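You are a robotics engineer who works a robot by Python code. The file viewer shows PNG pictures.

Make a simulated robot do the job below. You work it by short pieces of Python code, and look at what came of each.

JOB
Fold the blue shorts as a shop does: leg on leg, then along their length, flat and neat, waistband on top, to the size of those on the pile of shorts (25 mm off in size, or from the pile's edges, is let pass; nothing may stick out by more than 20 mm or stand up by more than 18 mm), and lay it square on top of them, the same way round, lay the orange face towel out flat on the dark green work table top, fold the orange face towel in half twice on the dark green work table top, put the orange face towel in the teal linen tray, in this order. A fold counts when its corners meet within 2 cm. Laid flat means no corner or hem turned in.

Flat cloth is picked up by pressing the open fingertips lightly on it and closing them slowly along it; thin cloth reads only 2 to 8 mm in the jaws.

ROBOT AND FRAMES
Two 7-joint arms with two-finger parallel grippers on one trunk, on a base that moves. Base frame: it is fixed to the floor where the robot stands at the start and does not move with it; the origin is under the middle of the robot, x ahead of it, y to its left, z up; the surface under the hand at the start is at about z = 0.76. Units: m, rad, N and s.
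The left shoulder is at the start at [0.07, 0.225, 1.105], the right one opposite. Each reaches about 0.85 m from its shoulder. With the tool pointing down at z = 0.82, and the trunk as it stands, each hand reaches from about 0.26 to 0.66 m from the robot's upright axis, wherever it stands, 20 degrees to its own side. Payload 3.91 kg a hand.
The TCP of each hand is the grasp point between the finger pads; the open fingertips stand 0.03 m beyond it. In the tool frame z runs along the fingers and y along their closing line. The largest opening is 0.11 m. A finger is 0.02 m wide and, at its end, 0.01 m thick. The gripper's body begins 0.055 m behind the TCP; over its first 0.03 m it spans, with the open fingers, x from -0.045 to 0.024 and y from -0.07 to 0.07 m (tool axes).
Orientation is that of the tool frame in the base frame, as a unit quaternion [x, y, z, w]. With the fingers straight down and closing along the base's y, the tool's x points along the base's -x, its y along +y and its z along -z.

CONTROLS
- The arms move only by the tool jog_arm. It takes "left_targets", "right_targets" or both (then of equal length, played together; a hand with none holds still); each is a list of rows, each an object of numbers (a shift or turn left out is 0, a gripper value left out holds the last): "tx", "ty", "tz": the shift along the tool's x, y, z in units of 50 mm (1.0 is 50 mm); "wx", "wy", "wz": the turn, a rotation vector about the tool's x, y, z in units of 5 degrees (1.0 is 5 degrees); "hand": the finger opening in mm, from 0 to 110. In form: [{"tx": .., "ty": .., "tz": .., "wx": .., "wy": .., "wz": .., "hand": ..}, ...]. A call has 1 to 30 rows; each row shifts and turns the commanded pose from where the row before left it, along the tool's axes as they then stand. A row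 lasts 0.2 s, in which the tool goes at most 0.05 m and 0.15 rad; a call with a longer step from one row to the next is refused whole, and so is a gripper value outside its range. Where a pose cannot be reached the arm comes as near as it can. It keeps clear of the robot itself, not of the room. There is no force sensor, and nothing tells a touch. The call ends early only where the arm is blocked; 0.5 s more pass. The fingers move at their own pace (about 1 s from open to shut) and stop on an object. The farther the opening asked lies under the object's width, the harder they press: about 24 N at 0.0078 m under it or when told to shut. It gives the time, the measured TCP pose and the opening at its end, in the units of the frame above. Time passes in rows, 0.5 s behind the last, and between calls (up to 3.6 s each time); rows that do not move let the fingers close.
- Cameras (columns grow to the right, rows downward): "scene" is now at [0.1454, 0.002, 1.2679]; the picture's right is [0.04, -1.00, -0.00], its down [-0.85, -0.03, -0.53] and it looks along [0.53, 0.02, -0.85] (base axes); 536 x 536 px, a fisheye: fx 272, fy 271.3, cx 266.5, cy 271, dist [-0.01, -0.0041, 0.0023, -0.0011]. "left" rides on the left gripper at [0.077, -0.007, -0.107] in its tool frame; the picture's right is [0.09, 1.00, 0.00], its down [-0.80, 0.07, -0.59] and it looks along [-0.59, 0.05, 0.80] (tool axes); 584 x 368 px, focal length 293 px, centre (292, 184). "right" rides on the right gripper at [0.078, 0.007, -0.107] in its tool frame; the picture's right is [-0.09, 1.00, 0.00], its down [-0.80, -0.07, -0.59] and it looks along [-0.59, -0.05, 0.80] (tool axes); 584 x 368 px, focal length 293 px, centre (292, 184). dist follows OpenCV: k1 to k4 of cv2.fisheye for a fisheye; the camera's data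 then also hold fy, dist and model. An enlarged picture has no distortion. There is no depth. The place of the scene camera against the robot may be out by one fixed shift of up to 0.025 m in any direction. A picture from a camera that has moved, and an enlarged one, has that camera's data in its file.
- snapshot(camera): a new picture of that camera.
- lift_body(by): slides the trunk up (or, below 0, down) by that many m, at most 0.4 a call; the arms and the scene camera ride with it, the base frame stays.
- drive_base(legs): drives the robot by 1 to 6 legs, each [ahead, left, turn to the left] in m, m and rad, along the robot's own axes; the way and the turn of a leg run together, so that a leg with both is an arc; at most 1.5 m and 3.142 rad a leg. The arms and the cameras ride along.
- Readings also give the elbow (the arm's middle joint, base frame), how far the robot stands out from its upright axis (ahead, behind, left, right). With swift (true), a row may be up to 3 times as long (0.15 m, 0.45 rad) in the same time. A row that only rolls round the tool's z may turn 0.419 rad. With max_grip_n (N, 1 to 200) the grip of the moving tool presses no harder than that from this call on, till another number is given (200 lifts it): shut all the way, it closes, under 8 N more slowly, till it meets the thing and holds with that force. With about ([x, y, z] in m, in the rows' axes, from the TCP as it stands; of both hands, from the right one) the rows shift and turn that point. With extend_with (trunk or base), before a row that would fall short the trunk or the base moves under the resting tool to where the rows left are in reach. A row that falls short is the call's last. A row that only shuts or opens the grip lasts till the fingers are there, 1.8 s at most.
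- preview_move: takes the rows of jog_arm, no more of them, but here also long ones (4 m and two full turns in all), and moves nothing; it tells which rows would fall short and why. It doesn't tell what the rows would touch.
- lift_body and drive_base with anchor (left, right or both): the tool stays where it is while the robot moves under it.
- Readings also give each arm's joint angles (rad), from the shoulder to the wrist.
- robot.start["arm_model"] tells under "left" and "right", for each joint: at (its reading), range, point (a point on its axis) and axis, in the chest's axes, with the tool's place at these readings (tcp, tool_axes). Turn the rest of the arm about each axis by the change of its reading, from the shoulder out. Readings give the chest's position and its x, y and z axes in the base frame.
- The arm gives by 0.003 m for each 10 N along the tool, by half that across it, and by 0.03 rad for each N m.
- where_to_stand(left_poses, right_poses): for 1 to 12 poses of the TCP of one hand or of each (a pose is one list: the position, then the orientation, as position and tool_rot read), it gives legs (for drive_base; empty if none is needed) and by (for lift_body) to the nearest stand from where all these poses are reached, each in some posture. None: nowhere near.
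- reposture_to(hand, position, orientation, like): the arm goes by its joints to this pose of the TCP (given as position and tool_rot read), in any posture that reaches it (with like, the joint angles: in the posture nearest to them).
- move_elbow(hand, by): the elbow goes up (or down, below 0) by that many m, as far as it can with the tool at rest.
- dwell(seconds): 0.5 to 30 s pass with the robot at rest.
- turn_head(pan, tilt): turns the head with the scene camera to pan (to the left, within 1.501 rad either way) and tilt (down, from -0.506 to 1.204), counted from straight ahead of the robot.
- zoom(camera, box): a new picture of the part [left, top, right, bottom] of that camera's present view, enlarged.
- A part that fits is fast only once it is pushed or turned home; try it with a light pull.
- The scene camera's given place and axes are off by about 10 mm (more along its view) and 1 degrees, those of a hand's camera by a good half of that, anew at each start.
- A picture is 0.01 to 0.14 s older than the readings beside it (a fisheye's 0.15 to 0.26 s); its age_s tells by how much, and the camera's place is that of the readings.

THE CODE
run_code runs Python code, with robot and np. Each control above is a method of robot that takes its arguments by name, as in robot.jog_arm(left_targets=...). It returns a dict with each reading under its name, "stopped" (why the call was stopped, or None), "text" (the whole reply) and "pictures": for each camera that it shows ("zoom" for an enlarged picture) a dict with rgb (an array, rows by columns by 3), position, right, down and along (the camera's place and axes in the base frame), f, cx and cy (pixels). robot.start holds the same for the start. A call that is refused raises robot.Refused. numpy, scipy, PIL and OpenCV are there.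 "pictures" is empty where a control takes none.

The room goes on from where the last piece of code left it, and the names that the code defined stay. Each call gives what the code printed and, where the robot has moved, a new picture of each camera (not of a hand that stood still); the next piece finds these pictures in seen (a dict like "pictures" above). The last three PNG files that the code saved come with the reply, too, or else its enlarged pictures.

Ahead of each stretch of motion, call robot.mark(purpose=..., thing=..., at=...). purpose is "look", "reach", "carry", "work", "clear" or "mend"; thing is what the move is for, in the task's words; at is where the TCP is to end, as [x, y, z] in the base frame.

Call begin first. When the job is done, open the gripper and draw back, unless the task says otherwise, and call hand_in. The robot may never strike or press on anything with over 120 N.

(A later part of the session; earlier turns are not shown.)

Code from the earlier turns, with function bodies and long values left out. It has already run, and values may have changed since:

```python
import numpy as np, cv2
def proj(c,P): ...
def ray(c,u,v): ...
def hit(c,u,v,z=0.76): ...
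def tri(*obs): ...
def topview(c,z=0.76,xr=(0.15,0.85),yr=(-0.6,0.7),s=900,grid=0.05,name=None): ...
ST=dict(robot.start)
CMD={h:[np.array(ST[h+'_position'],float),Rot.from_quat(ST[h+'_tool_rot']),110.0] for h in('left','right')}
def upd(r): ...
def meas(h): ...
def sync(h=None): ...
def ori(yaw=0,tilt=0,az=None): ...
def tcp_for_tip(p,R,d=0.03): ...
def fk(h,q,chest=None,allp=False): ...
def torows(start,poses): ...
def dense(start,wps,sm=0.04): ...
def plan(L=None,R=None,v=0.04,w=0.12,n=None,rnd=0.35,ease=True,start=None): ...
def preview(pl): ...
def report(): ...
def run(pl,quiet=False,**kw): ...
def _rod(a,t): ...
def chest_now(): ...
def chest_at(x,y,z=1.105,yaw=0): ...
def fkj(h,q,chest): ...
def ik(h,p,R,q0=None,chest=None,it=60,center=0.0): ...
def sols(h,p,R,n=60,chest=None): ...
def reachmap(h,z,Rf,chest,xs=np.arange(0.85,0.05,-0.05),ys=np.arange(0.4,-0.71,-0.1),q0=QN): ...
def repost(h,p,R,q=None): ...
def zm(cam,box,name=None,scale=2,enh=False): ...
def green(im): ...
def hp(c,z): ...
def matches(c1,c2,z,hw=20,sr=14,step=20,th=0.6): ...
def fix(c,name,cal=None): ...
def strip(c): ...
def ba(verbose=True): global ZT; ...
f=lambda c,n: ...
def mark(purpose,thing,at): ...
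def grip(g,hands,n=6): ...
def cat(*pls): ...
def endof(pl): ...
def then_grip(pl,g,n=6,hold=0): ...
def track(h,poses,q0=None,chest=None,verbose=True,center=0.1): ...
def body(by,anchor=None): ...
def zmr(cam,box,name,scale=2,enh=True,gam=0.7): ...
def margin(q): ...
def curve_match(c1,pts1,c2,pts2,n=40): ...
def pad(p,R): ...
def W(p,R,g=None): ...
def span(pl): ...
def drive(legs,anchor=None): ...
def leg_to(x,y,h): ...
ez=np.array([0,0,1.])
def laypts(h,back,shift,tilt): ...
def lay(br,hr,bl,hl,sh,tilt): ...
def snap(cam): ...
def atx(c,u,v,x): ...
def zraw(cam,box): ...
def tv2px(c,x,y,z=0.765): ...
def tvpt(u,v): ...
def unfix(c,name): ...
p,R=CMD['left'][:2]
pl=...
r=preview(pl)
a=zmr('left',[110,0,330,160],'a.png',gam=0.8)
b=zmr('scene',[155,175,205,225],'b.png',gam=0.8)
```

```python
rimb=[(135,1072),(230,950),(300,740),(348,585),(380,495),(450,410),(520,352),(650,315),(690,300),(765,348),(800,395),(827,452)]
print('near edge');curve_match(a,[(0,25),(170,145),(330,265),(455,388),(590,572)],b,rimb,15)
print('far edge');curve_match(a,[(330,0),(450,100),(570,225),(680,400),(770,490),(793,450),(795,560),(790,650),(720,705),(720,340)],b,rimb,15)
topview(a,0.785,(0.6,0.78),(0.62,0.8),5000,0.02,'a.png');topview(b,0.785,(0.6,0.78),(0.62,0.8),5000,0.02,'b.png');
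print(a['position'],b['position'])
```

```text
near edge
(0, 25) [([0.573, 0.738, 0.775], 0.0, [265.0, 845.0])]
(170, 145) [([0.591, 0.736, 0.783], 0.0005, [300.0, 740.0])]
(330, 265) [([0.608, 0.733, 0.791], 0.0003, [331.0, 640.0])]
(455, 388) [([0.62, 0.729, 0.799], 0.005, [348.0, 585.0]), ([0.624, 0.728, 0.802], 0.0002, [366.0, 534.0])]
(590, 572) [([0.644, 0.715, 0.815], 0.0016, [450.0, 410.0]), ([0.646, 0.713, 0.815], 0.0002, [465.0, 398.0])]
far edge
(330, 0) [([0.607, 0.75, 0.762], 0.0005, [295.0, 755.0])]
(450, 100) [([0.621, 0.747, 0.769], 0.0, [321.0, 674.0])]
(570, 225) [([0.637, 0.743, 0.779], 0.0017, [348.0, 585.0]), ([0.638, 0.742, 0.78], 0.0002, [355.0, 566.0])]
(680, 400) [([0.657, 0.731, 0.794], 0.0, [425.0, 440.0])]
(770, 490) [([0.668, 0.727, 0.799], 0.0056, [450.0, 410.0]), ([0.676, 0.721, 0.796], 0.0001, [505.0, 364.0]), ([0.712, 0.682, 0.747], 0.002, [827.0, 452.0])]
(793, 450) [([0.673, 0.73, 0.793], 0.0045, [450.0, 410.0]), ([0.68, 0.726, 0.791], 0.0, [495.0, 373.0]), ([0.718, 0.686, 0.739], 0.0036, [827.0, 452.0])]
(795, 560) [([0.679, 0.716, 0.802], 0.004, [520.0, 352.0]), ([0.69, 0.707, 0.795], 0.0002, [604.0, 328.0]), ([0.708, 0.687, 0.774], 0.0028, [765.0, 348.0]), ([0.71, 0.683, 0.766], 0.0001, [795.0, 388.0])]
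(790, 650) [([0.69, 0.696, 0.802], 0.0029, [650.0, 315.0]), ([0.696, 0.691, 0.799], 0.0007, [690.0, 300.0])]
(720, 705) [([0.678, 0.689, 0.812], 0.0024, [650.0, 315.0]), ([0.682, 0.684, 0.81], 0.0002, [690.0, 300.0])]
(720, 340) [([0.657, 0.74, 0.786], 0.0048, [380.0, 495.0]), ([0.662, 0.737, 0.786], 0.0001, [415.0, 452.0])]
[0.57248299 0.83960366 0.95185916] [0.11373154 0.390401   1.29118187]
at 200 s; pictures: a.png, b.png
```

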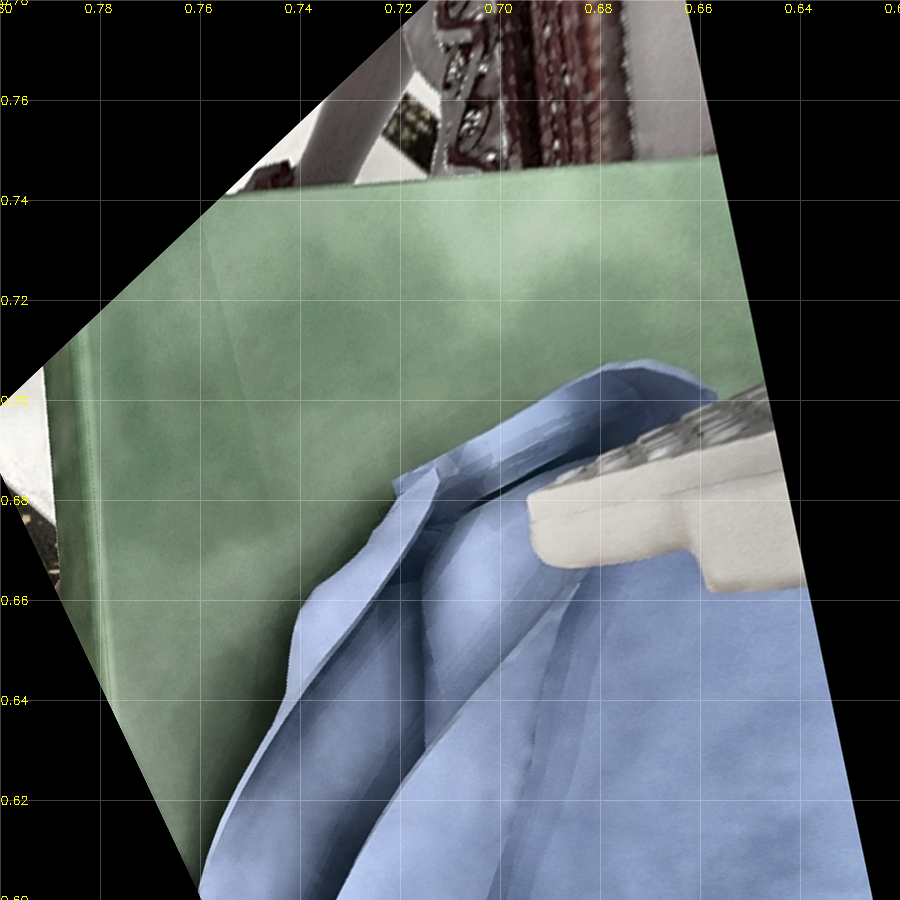

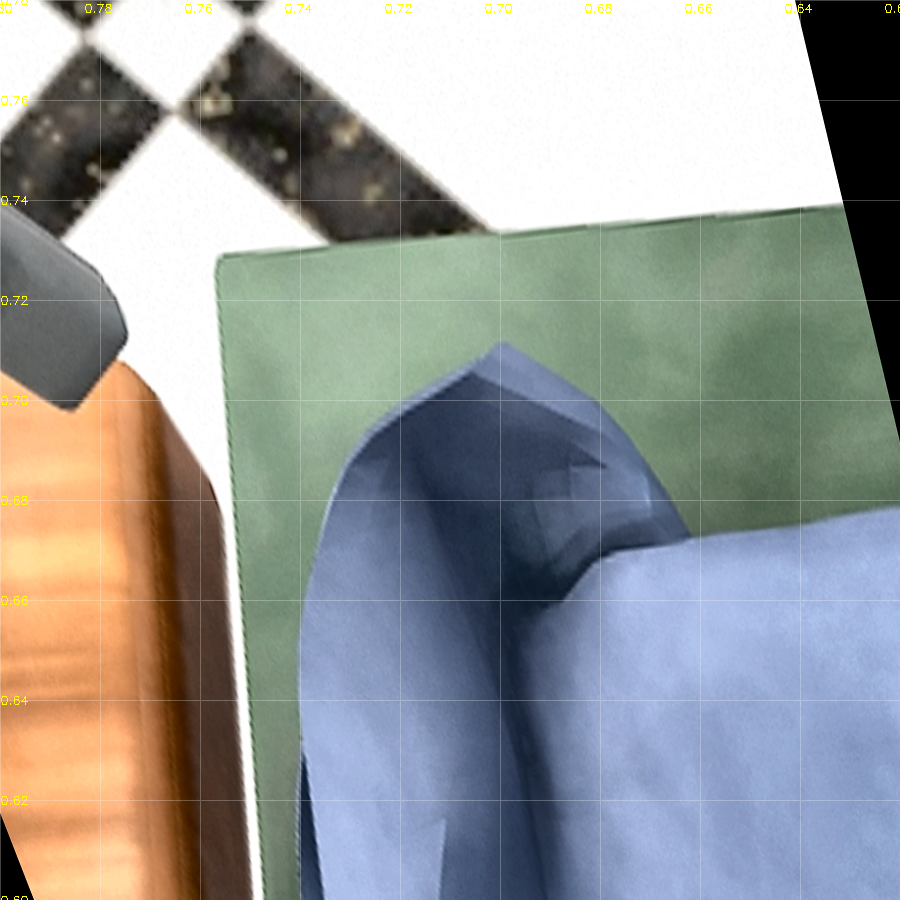

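```python
sync();RL=ori(-48,28,-28);RR=ori(98,0,0)
pL=tcp_for_tip([0.689,0.684,0.789],RL);pR=tcp_for_tip([0.6245,0.316,0.761],RR)
pl=plan(L=[(pL-RL.apply([0,0,0.045]),RL,46),(pL,RL,46)],R=[(pR+ez*0.04,RR,46),(pR,RR,46)],v=[0.03,0.012]);r=preview(pl)
if 'every row' in r['text']:
    mark('reach','blue shorts',pL);run(pl)
    a=zmr('left',[190,60,410,200],'a.png',gam=0.9);b=zmr('scene',[160,165,215,220],'b.png',gam=0.8);c=zmr('right',[190,70,400,210],'c.png',gam=0.9)
```

```text
9 rows: every row is in reach
left [0.6761 0.6893 0.8132] err [-0.5 -1.3 -2.3] rot err 0.2 open 0.0466 q [ 1.59  0.49 -2.    0.78 -0.76  0.37  1.17]
right [0.6273 0.3167 0.7927] err [2.8 0.7 1.7] rot err 0.3 open 0.0458 q [ 1.57 -0.13 -2.34  0.4  -1.2   0.69  0.6 ]
t 202.2 base [-0.0364, 0.3757, 0.074] chest [-0.0338, 0.3754, 1.1238]
at 202 s; pictures: scene, right, left, a.png, b.png, c.png
```

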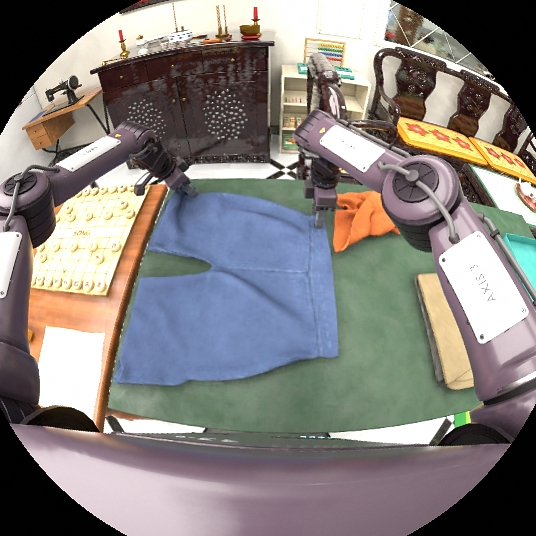

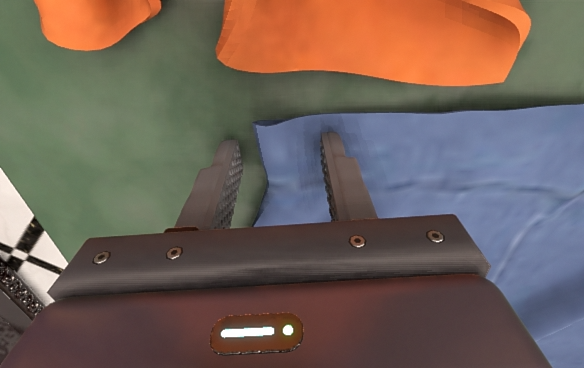

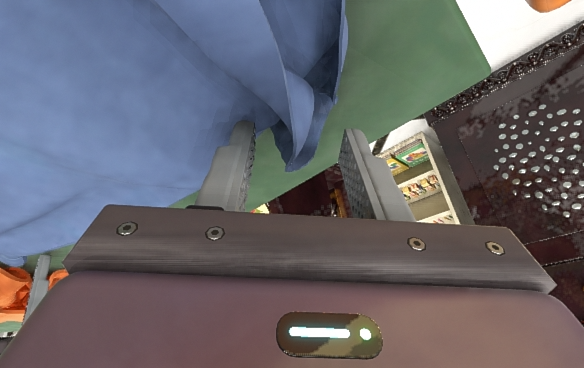

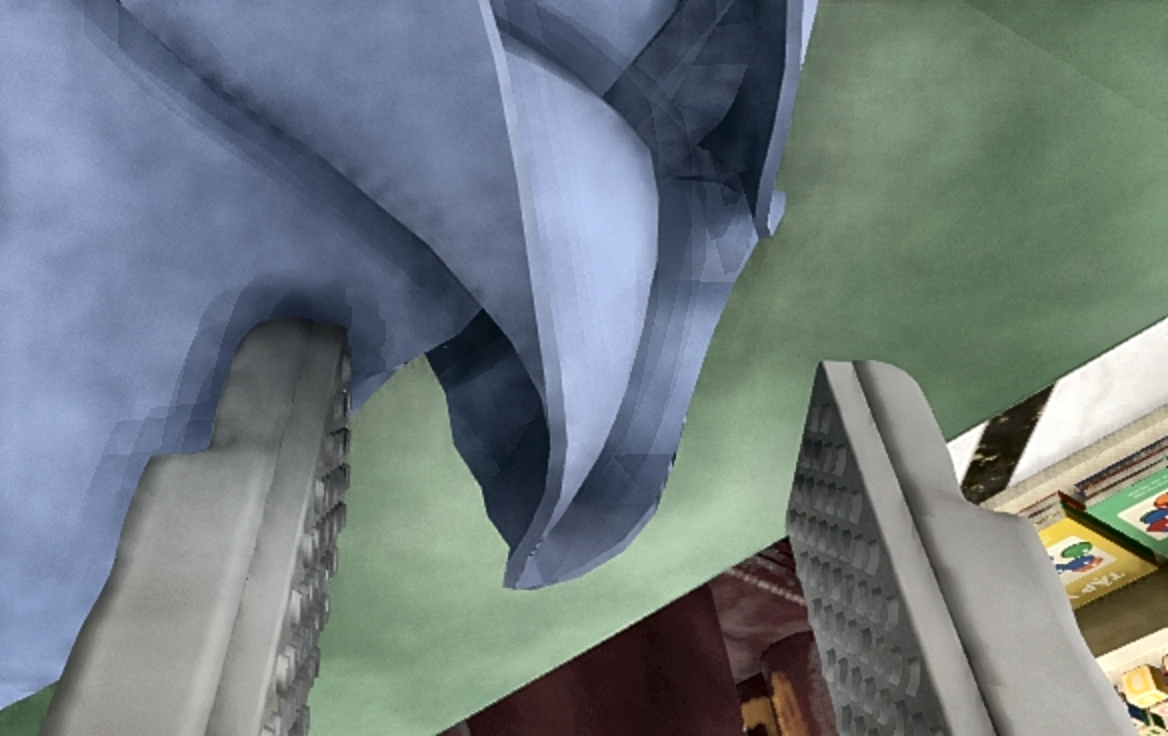

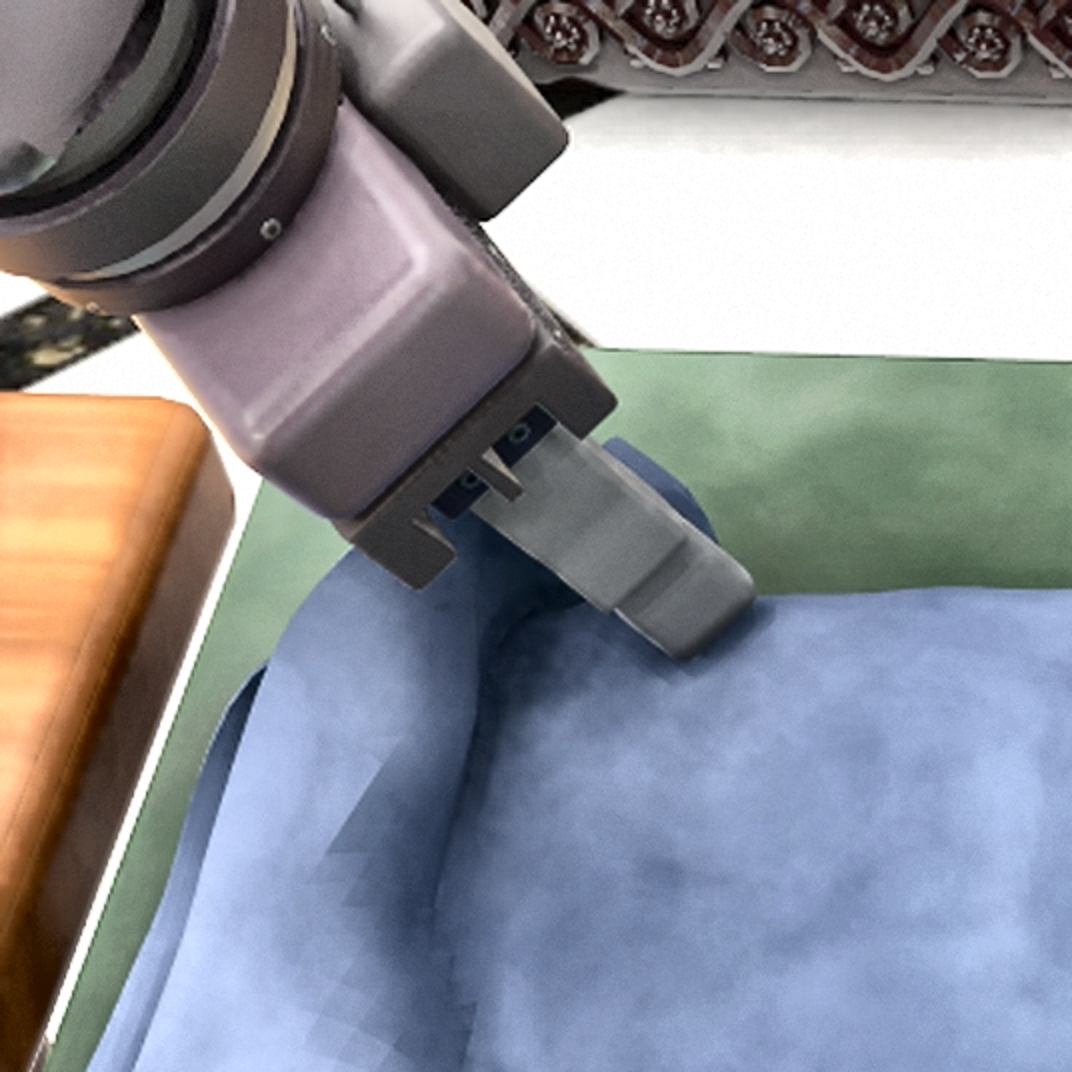

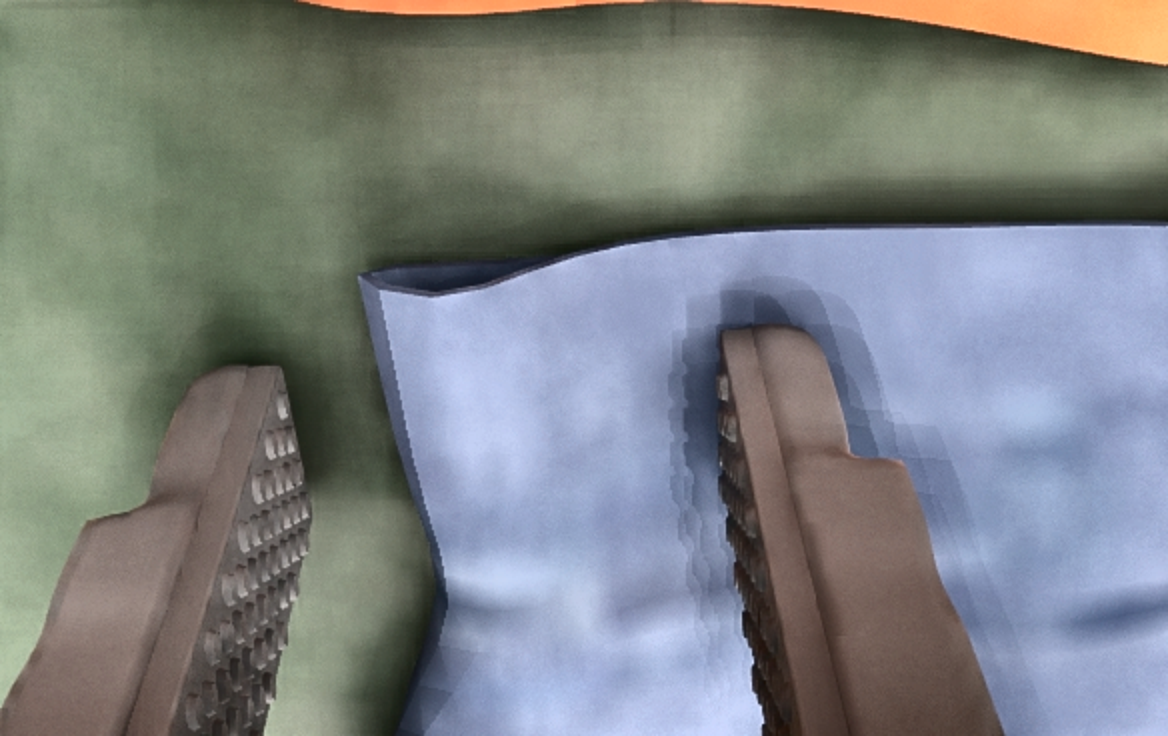

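```python
mark('reach','blue shorts',CMD['left'][0]);run(then_grip(grip(40,['left','right'],1),0,7,1))
if 0.001<ST['left_opening']<0.015 and ST['right_opening']>0.002:
    sync();RL2=ori(-52,38,-22)
    pl=plan(L=[(tcp_for_tip([0.722,0.728,0.815],RL2),RL2,0)],R=[(CMD['right'][0]+[-0.004,0,0.03],ori(98,6,0),0)],v=0.015);r=preview(pl)
    if 'every row' in r['text']:
        mark('work','blue shorts',pl['left'][-1][0]);run(pl)
a=zmr('left',[150,0,450,200],'a.png',gam=0.9);b=zmr('scene',[150,160,230,240],'b.png',gam=0.8);c=zmr('right',[190,70,400,210],'c.png',gam=0.9)
```

```text
left [0.6761 0.689  0.8129] err [-0.5 -1.6 -2.6] rot err 0.3 open 0.0025 q [ 1.59  0.49 -2.    0.78 -0.76  0.37  1.17]
right [0.6277 0.3172 0.7924] err [3.2 1.2 1.4] rot err 0.2 open 0.0061 q [ 1.56 -0.14 -2.37  0.38 -1.19  0.73  0.6 ]
t 210.8 base [-0.0364, 0.3757, 0.074] chest [-0.0338, 0.3757, 1.1237]
5 rows: every row is in reach
left [0.706  0.7358 0.8407] err [1.1 0.9 2.1] rot err 0.4 open 0.0025 q [ 1.57  0.58 -1.96  0.76 -0.59  0.37  1.04]
right [0.6188 0.3178 0.822 ] err [-4.9  0.6 -0.4] rot err 0.1 open 0.0032 q [ 1.69  0.11 -2.08  0.84 -1.19  0.34  0.73]
t 213.0 base [-0.0364, 0.3757, 0.074] chest [-0.0332, 0.3754, 1.1241]
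at 213 s; pictures: scene, right, left, a.png, b.png, c.png
```

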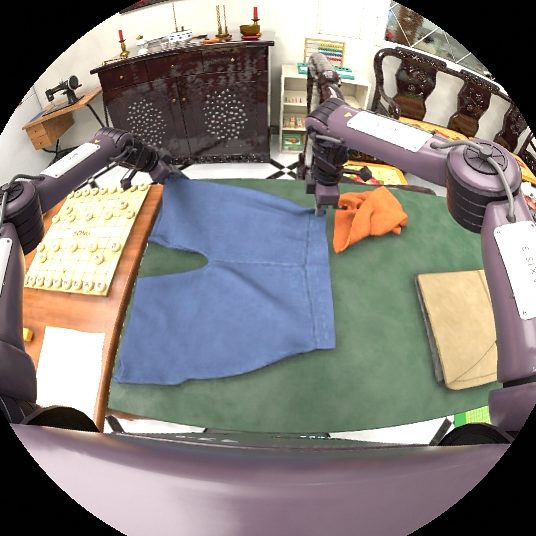

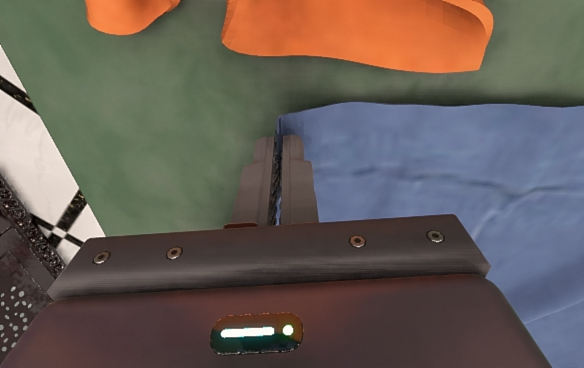

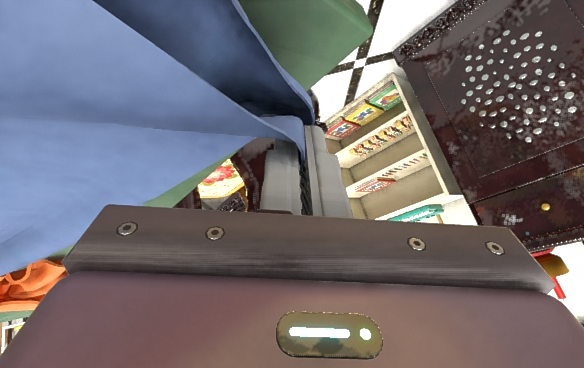

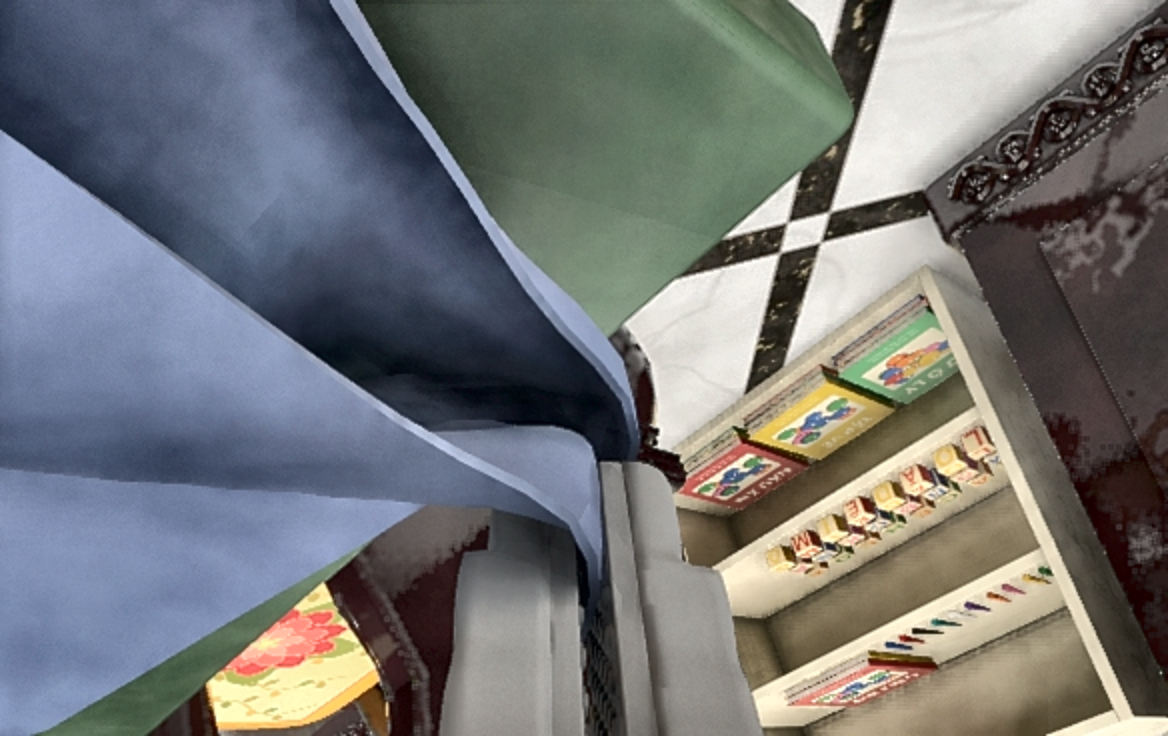

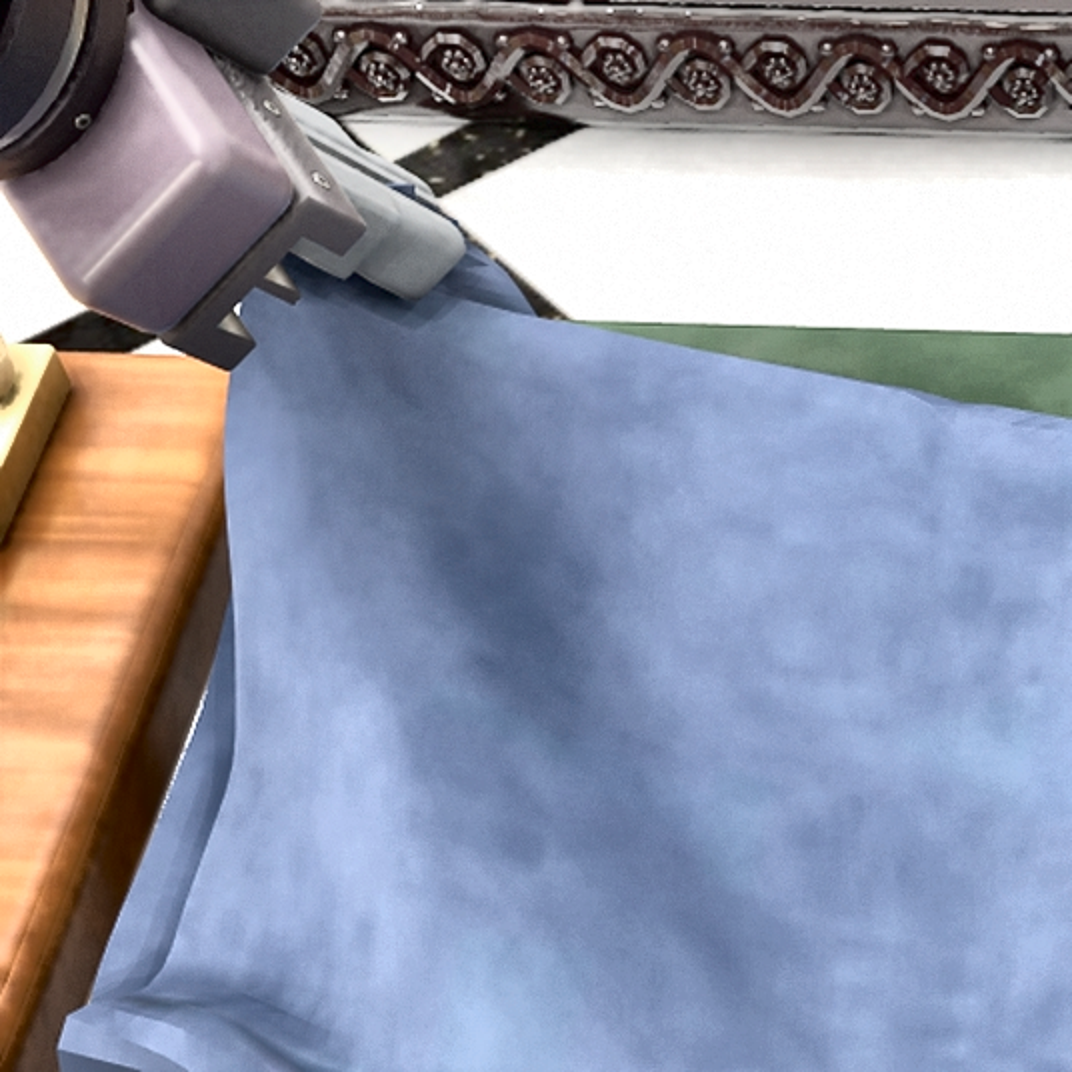

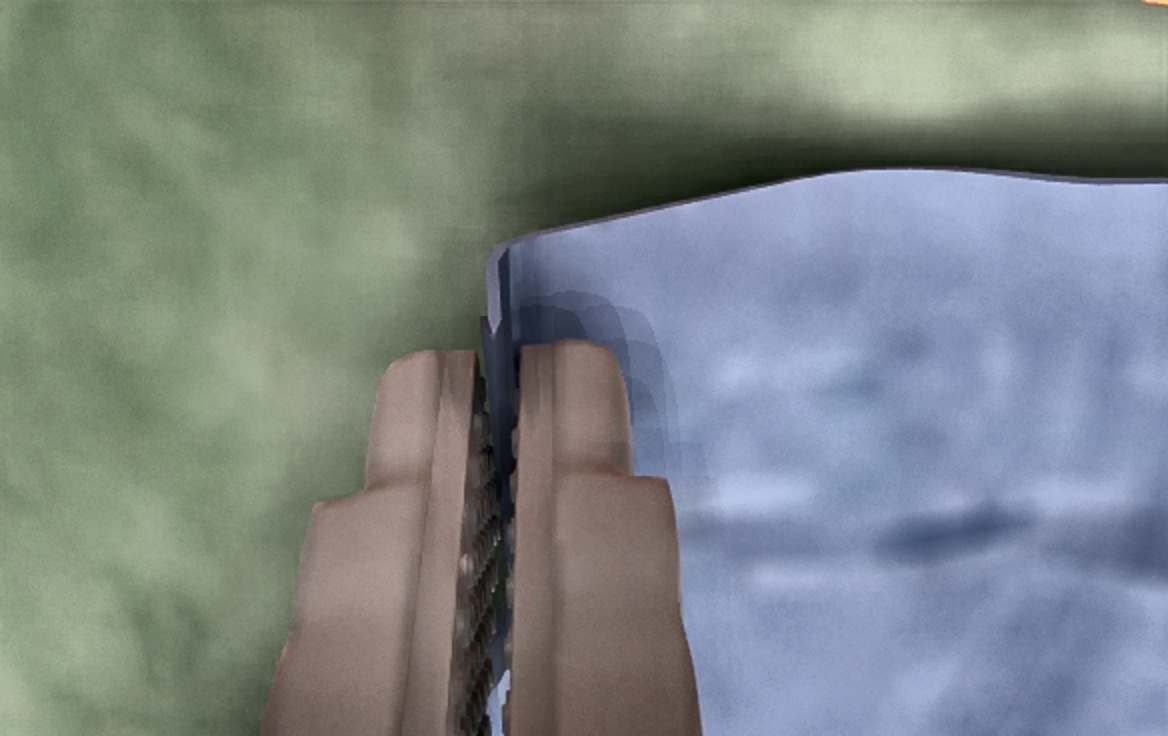

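```python
def table_view(name,box=(100,165,360,410),z=0.765,xr=(0.08,0.78),yr=(0.2,0.8),s=1500):
    c=fix(zraw('scene',box),'scene');topview(c,z,xr,yr,s,0.05,name);return c
tvc=table_view('a.png')
```

```text
at 213 s; pictures: a.png
```

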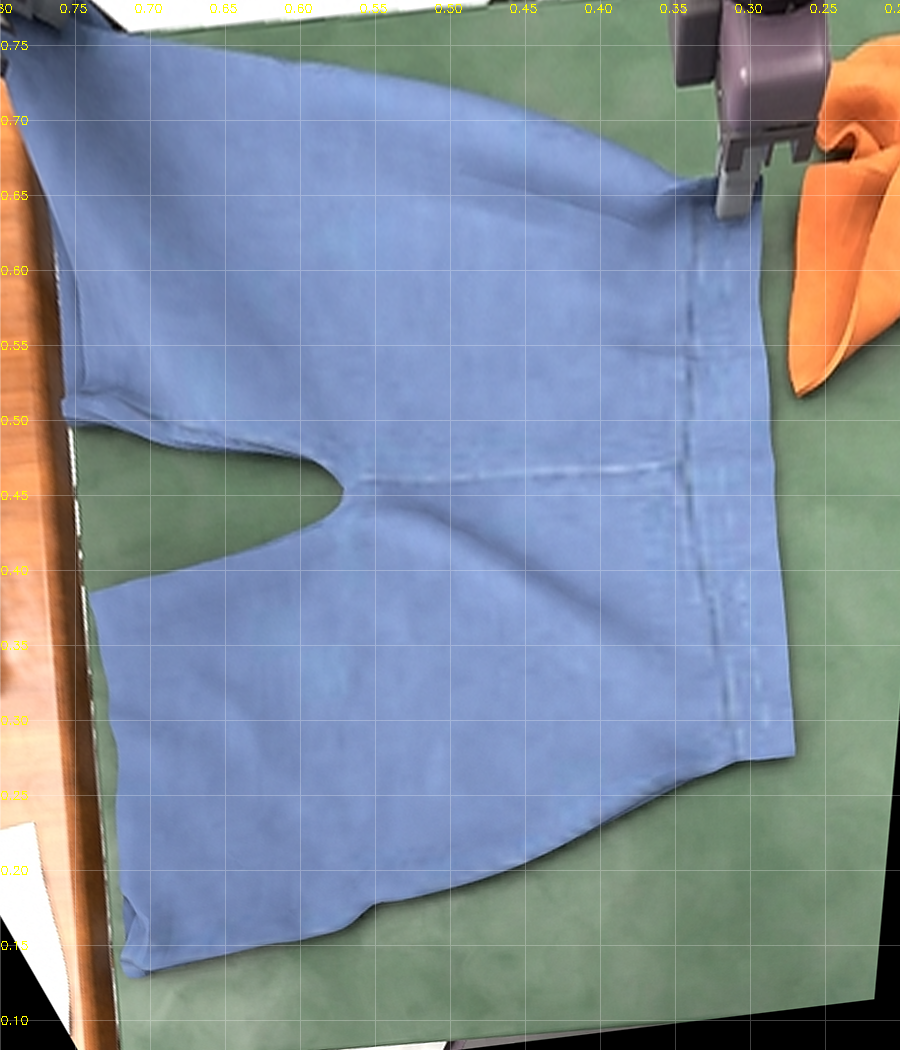

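```python
def T(p,R,g=0): return (tcp_for_tip(p,R),R,g)
def tipof(h): p,R=meas(h);return p+R.apply([0,0,0.03])
def tspan(pl): return np.array([np.linalg.norm(a[0]+a[1].apply([0,0,0.03])-b[0]-b[1].apply([0,0,0.03])) for a,b in zip(pl['left'],pl['right'])]).round(3)
sync()
pl=plan(L=[T([0.60,0.722,0.915],ori(-66,50,-50)),T([0.447,0.716,1.005],ori(-82,66,-80))],R=[T([0.555,0.312,0.86],ori(96,8,4)),T([0.472,0.303,0.93],ori(94,10,4))],v=0.025,w=0.08)
print(tspan(pl));r=preview(pl)
if 'every row' in r['text']:
    mark('work','blue shorts',pl['left'][-1][0]);run(pl)
    a=zmr('left',[130,0,450,210],'a.png',gam=0.7);b=zmr('scene',[60,130,240,310],'b.png',gam=0.8)
```

```text
[0.423 0.421 0.419 0.418 0.417 0.416 0.416 0.415 0.415 0.416 0.417 0.418
 0.419 0.42 ]
14 rows: every row is in reach
left [0.4407 0.7423 1.0177] err [-1.5 -0.7  0.5] rot err 0.6 open 0.0023 q [ 2.03  1.32 -2.02  1.45 -1.02  1.19  0.58]
right [0.467  0.3014 0.9597] err [ 0.2 -1.2  0.2] rot err 0.1 open 0.0032 q [ 2.17  0.51 -2.01  1.83 -1.26  0.3   1.29]
t 216.7 base [-0.0364, 0.3757, 0.074] chest [-0.0348, 0.379, 1.1239]
at 218 s; pictures: scene, right, left, a.png, b.png
```

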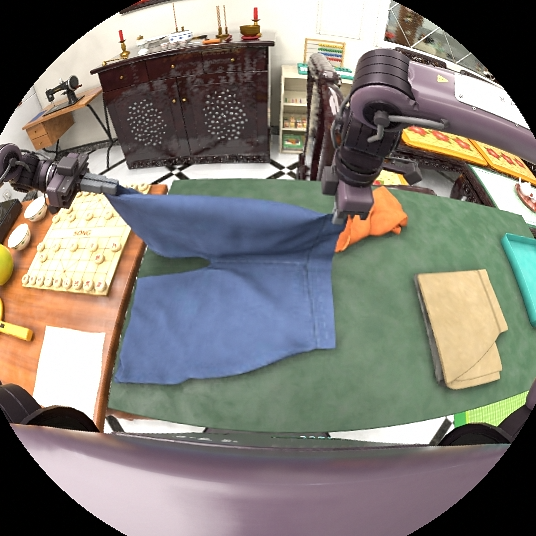

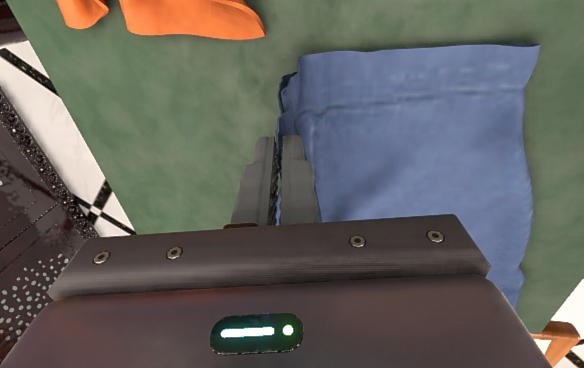

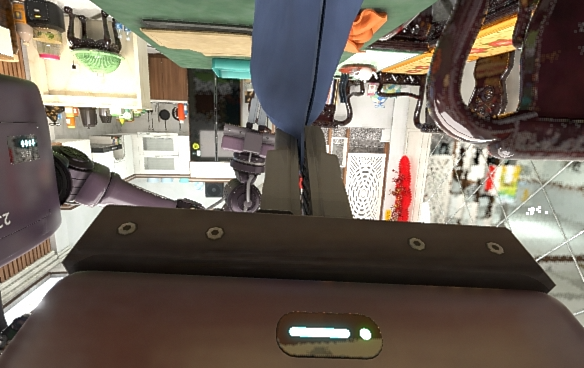

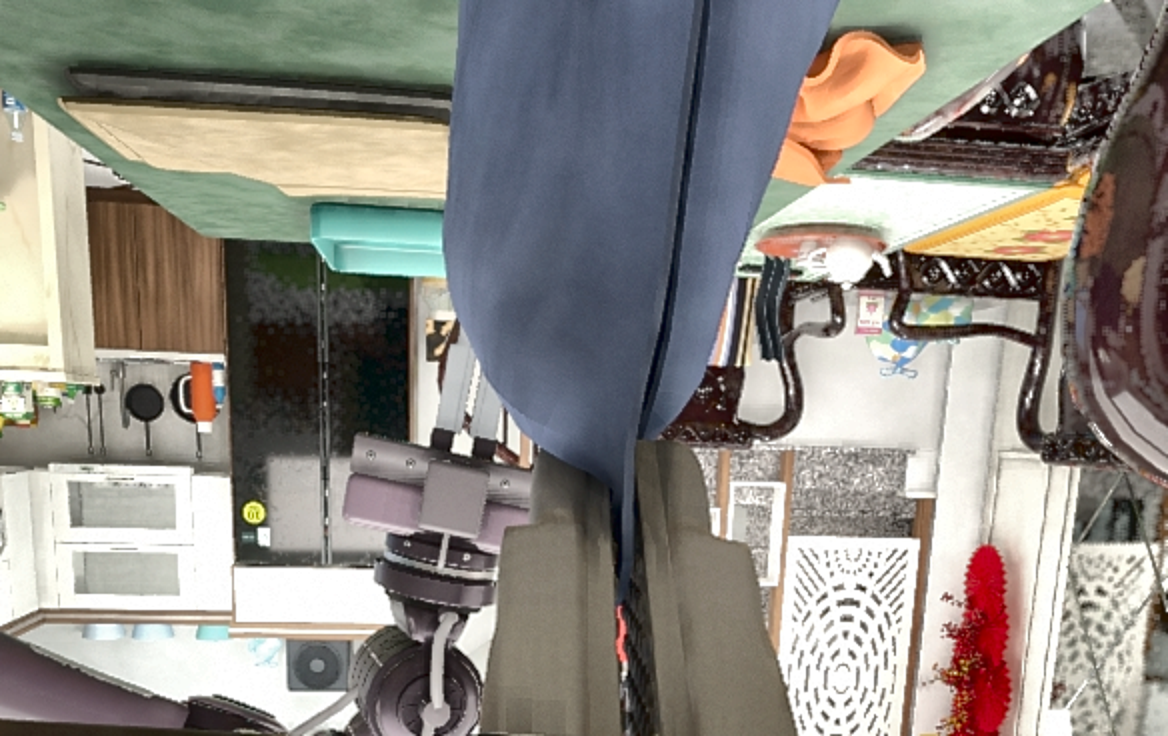

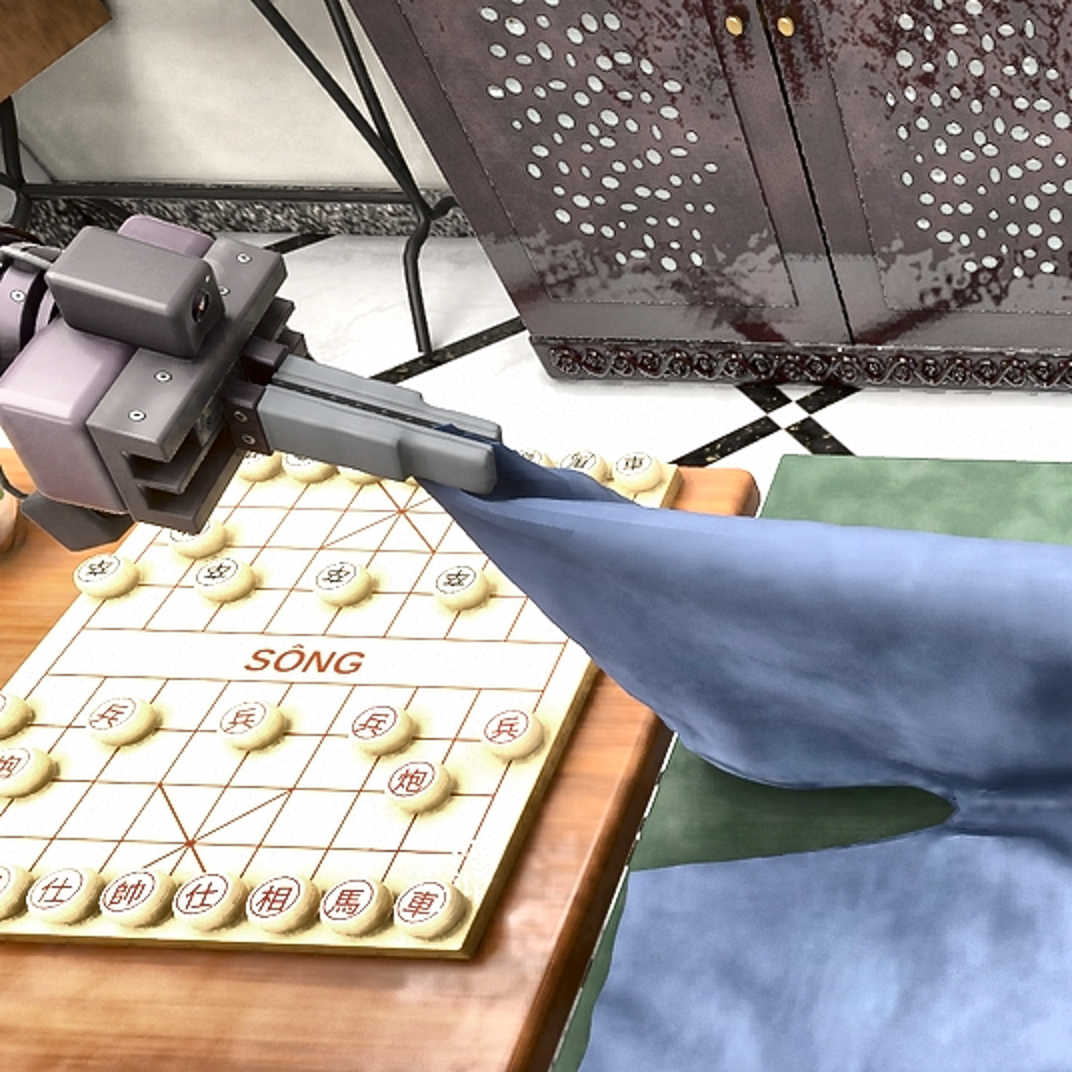

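```python
mark('work','blue shorts',[0.165,0.72,0.82]);body(0.2,'both');sync()
pl=plan(L=[T([0.365,0.710,1.015],ori(-105,60,-80)),T([0.25,0.703,0.905],ori(-145,50,-80)),T([0.168,0.698,0.80],ori(-172,42,-80))],
        R=[T([0.425,0.301,0.925],ori(94,18,4)),T([0.35,0.297,0.86],ori(94,28,4)),T([0.293,0.293,0.79],ori(94,36,4))],v=0.025,w=0.11)
print(tspan(pl));r=preview(pl)
if 'every row' in r['text']:
    run(pl);tvc=table_view('a.png',(120,230,350,425),0.77)
```

```text
[0.421 0.421 0.422 0.422 0.422 0.422 0.421 0.421 0.42  0.42  0.42  0.421
 0.421 0.422 0.423 0.423 0.424]
17 rows: every row is in reach
left [0.1618 0.7192 0.824 ] err [-2.7  1.4  1.7] rot err 0.6 open 0.0023 q [ 1.21  1.51 -2.38  1.78 -0.22  0.5  -1.34]
right [0.2764 0.293  0.8131] err [ 1.   1.2 -1.2] rot err 0.2 open 0.0029 q [ 1.25  0.31 -2.48  1.98 -0.56 -1.26  1.4 ]
t 226.5 base [-0.0364, 0.3757, 0.074] chest [-0.0356, 0.3775, 1.3223]
at 227 s; pictures: scene, right, left, a.png
```

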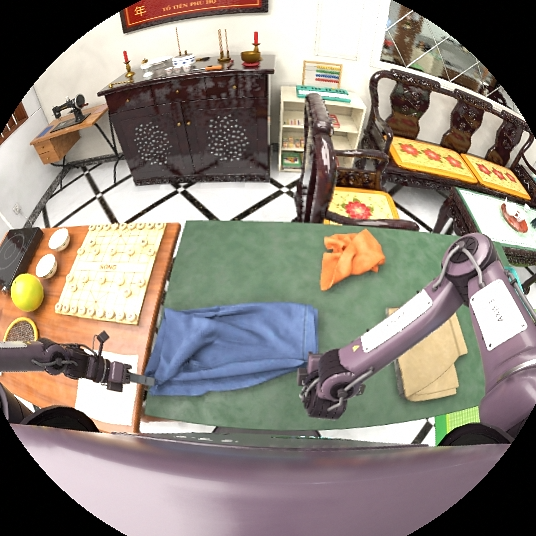

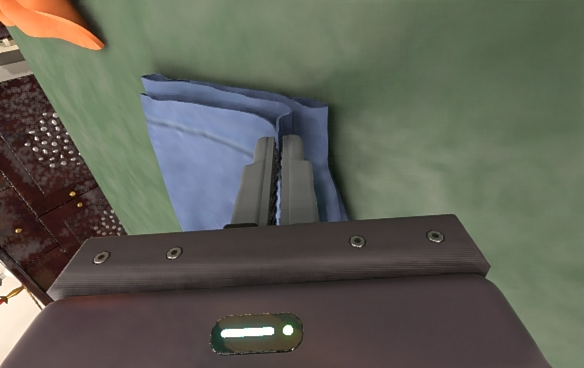

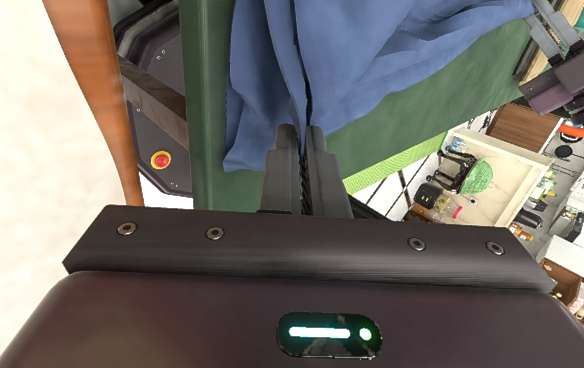

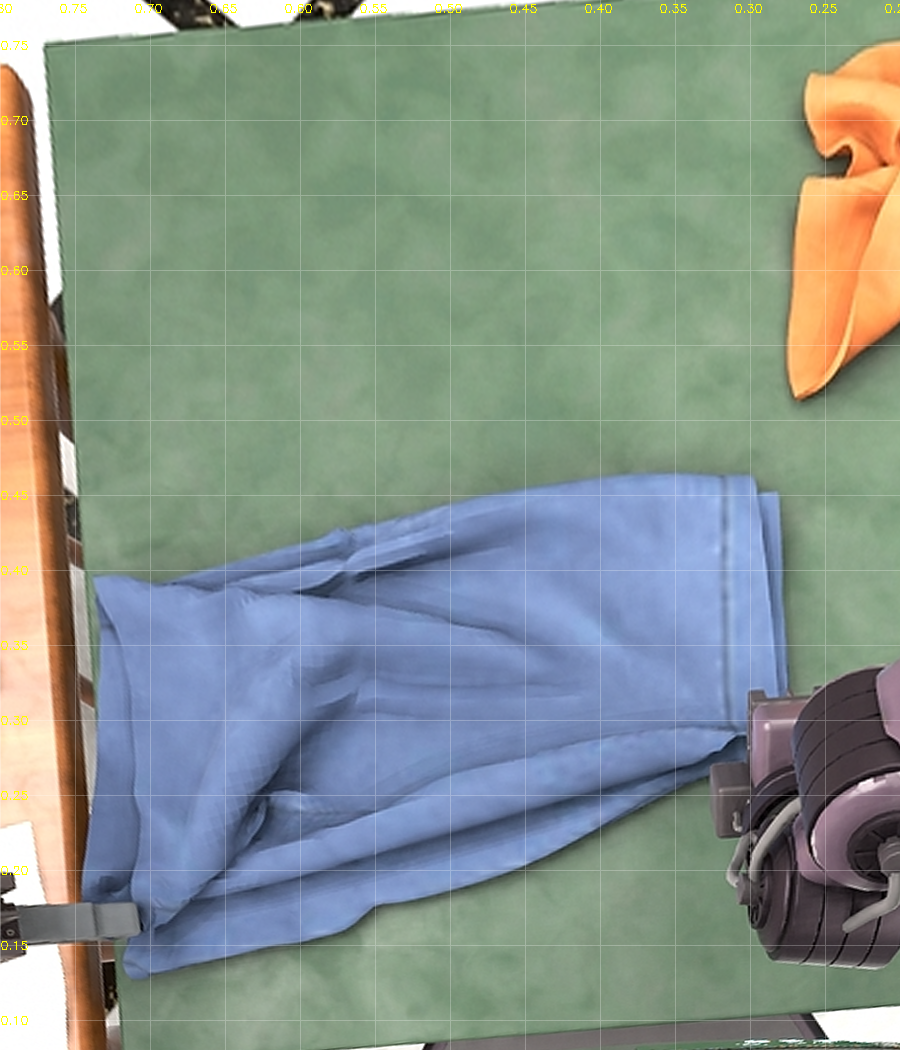

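```python
b=zmr('scene',[135,290,255,410],'b.png',gam=0.9)
a=zmr('left',[200,0,560,200],'a.png',gam=0.8)
c=zmr('scene',[215,285,335,405],'c.png',gam=0.9)
```

```text
at 227 s; pictures: b.png, a.png, c.png
```

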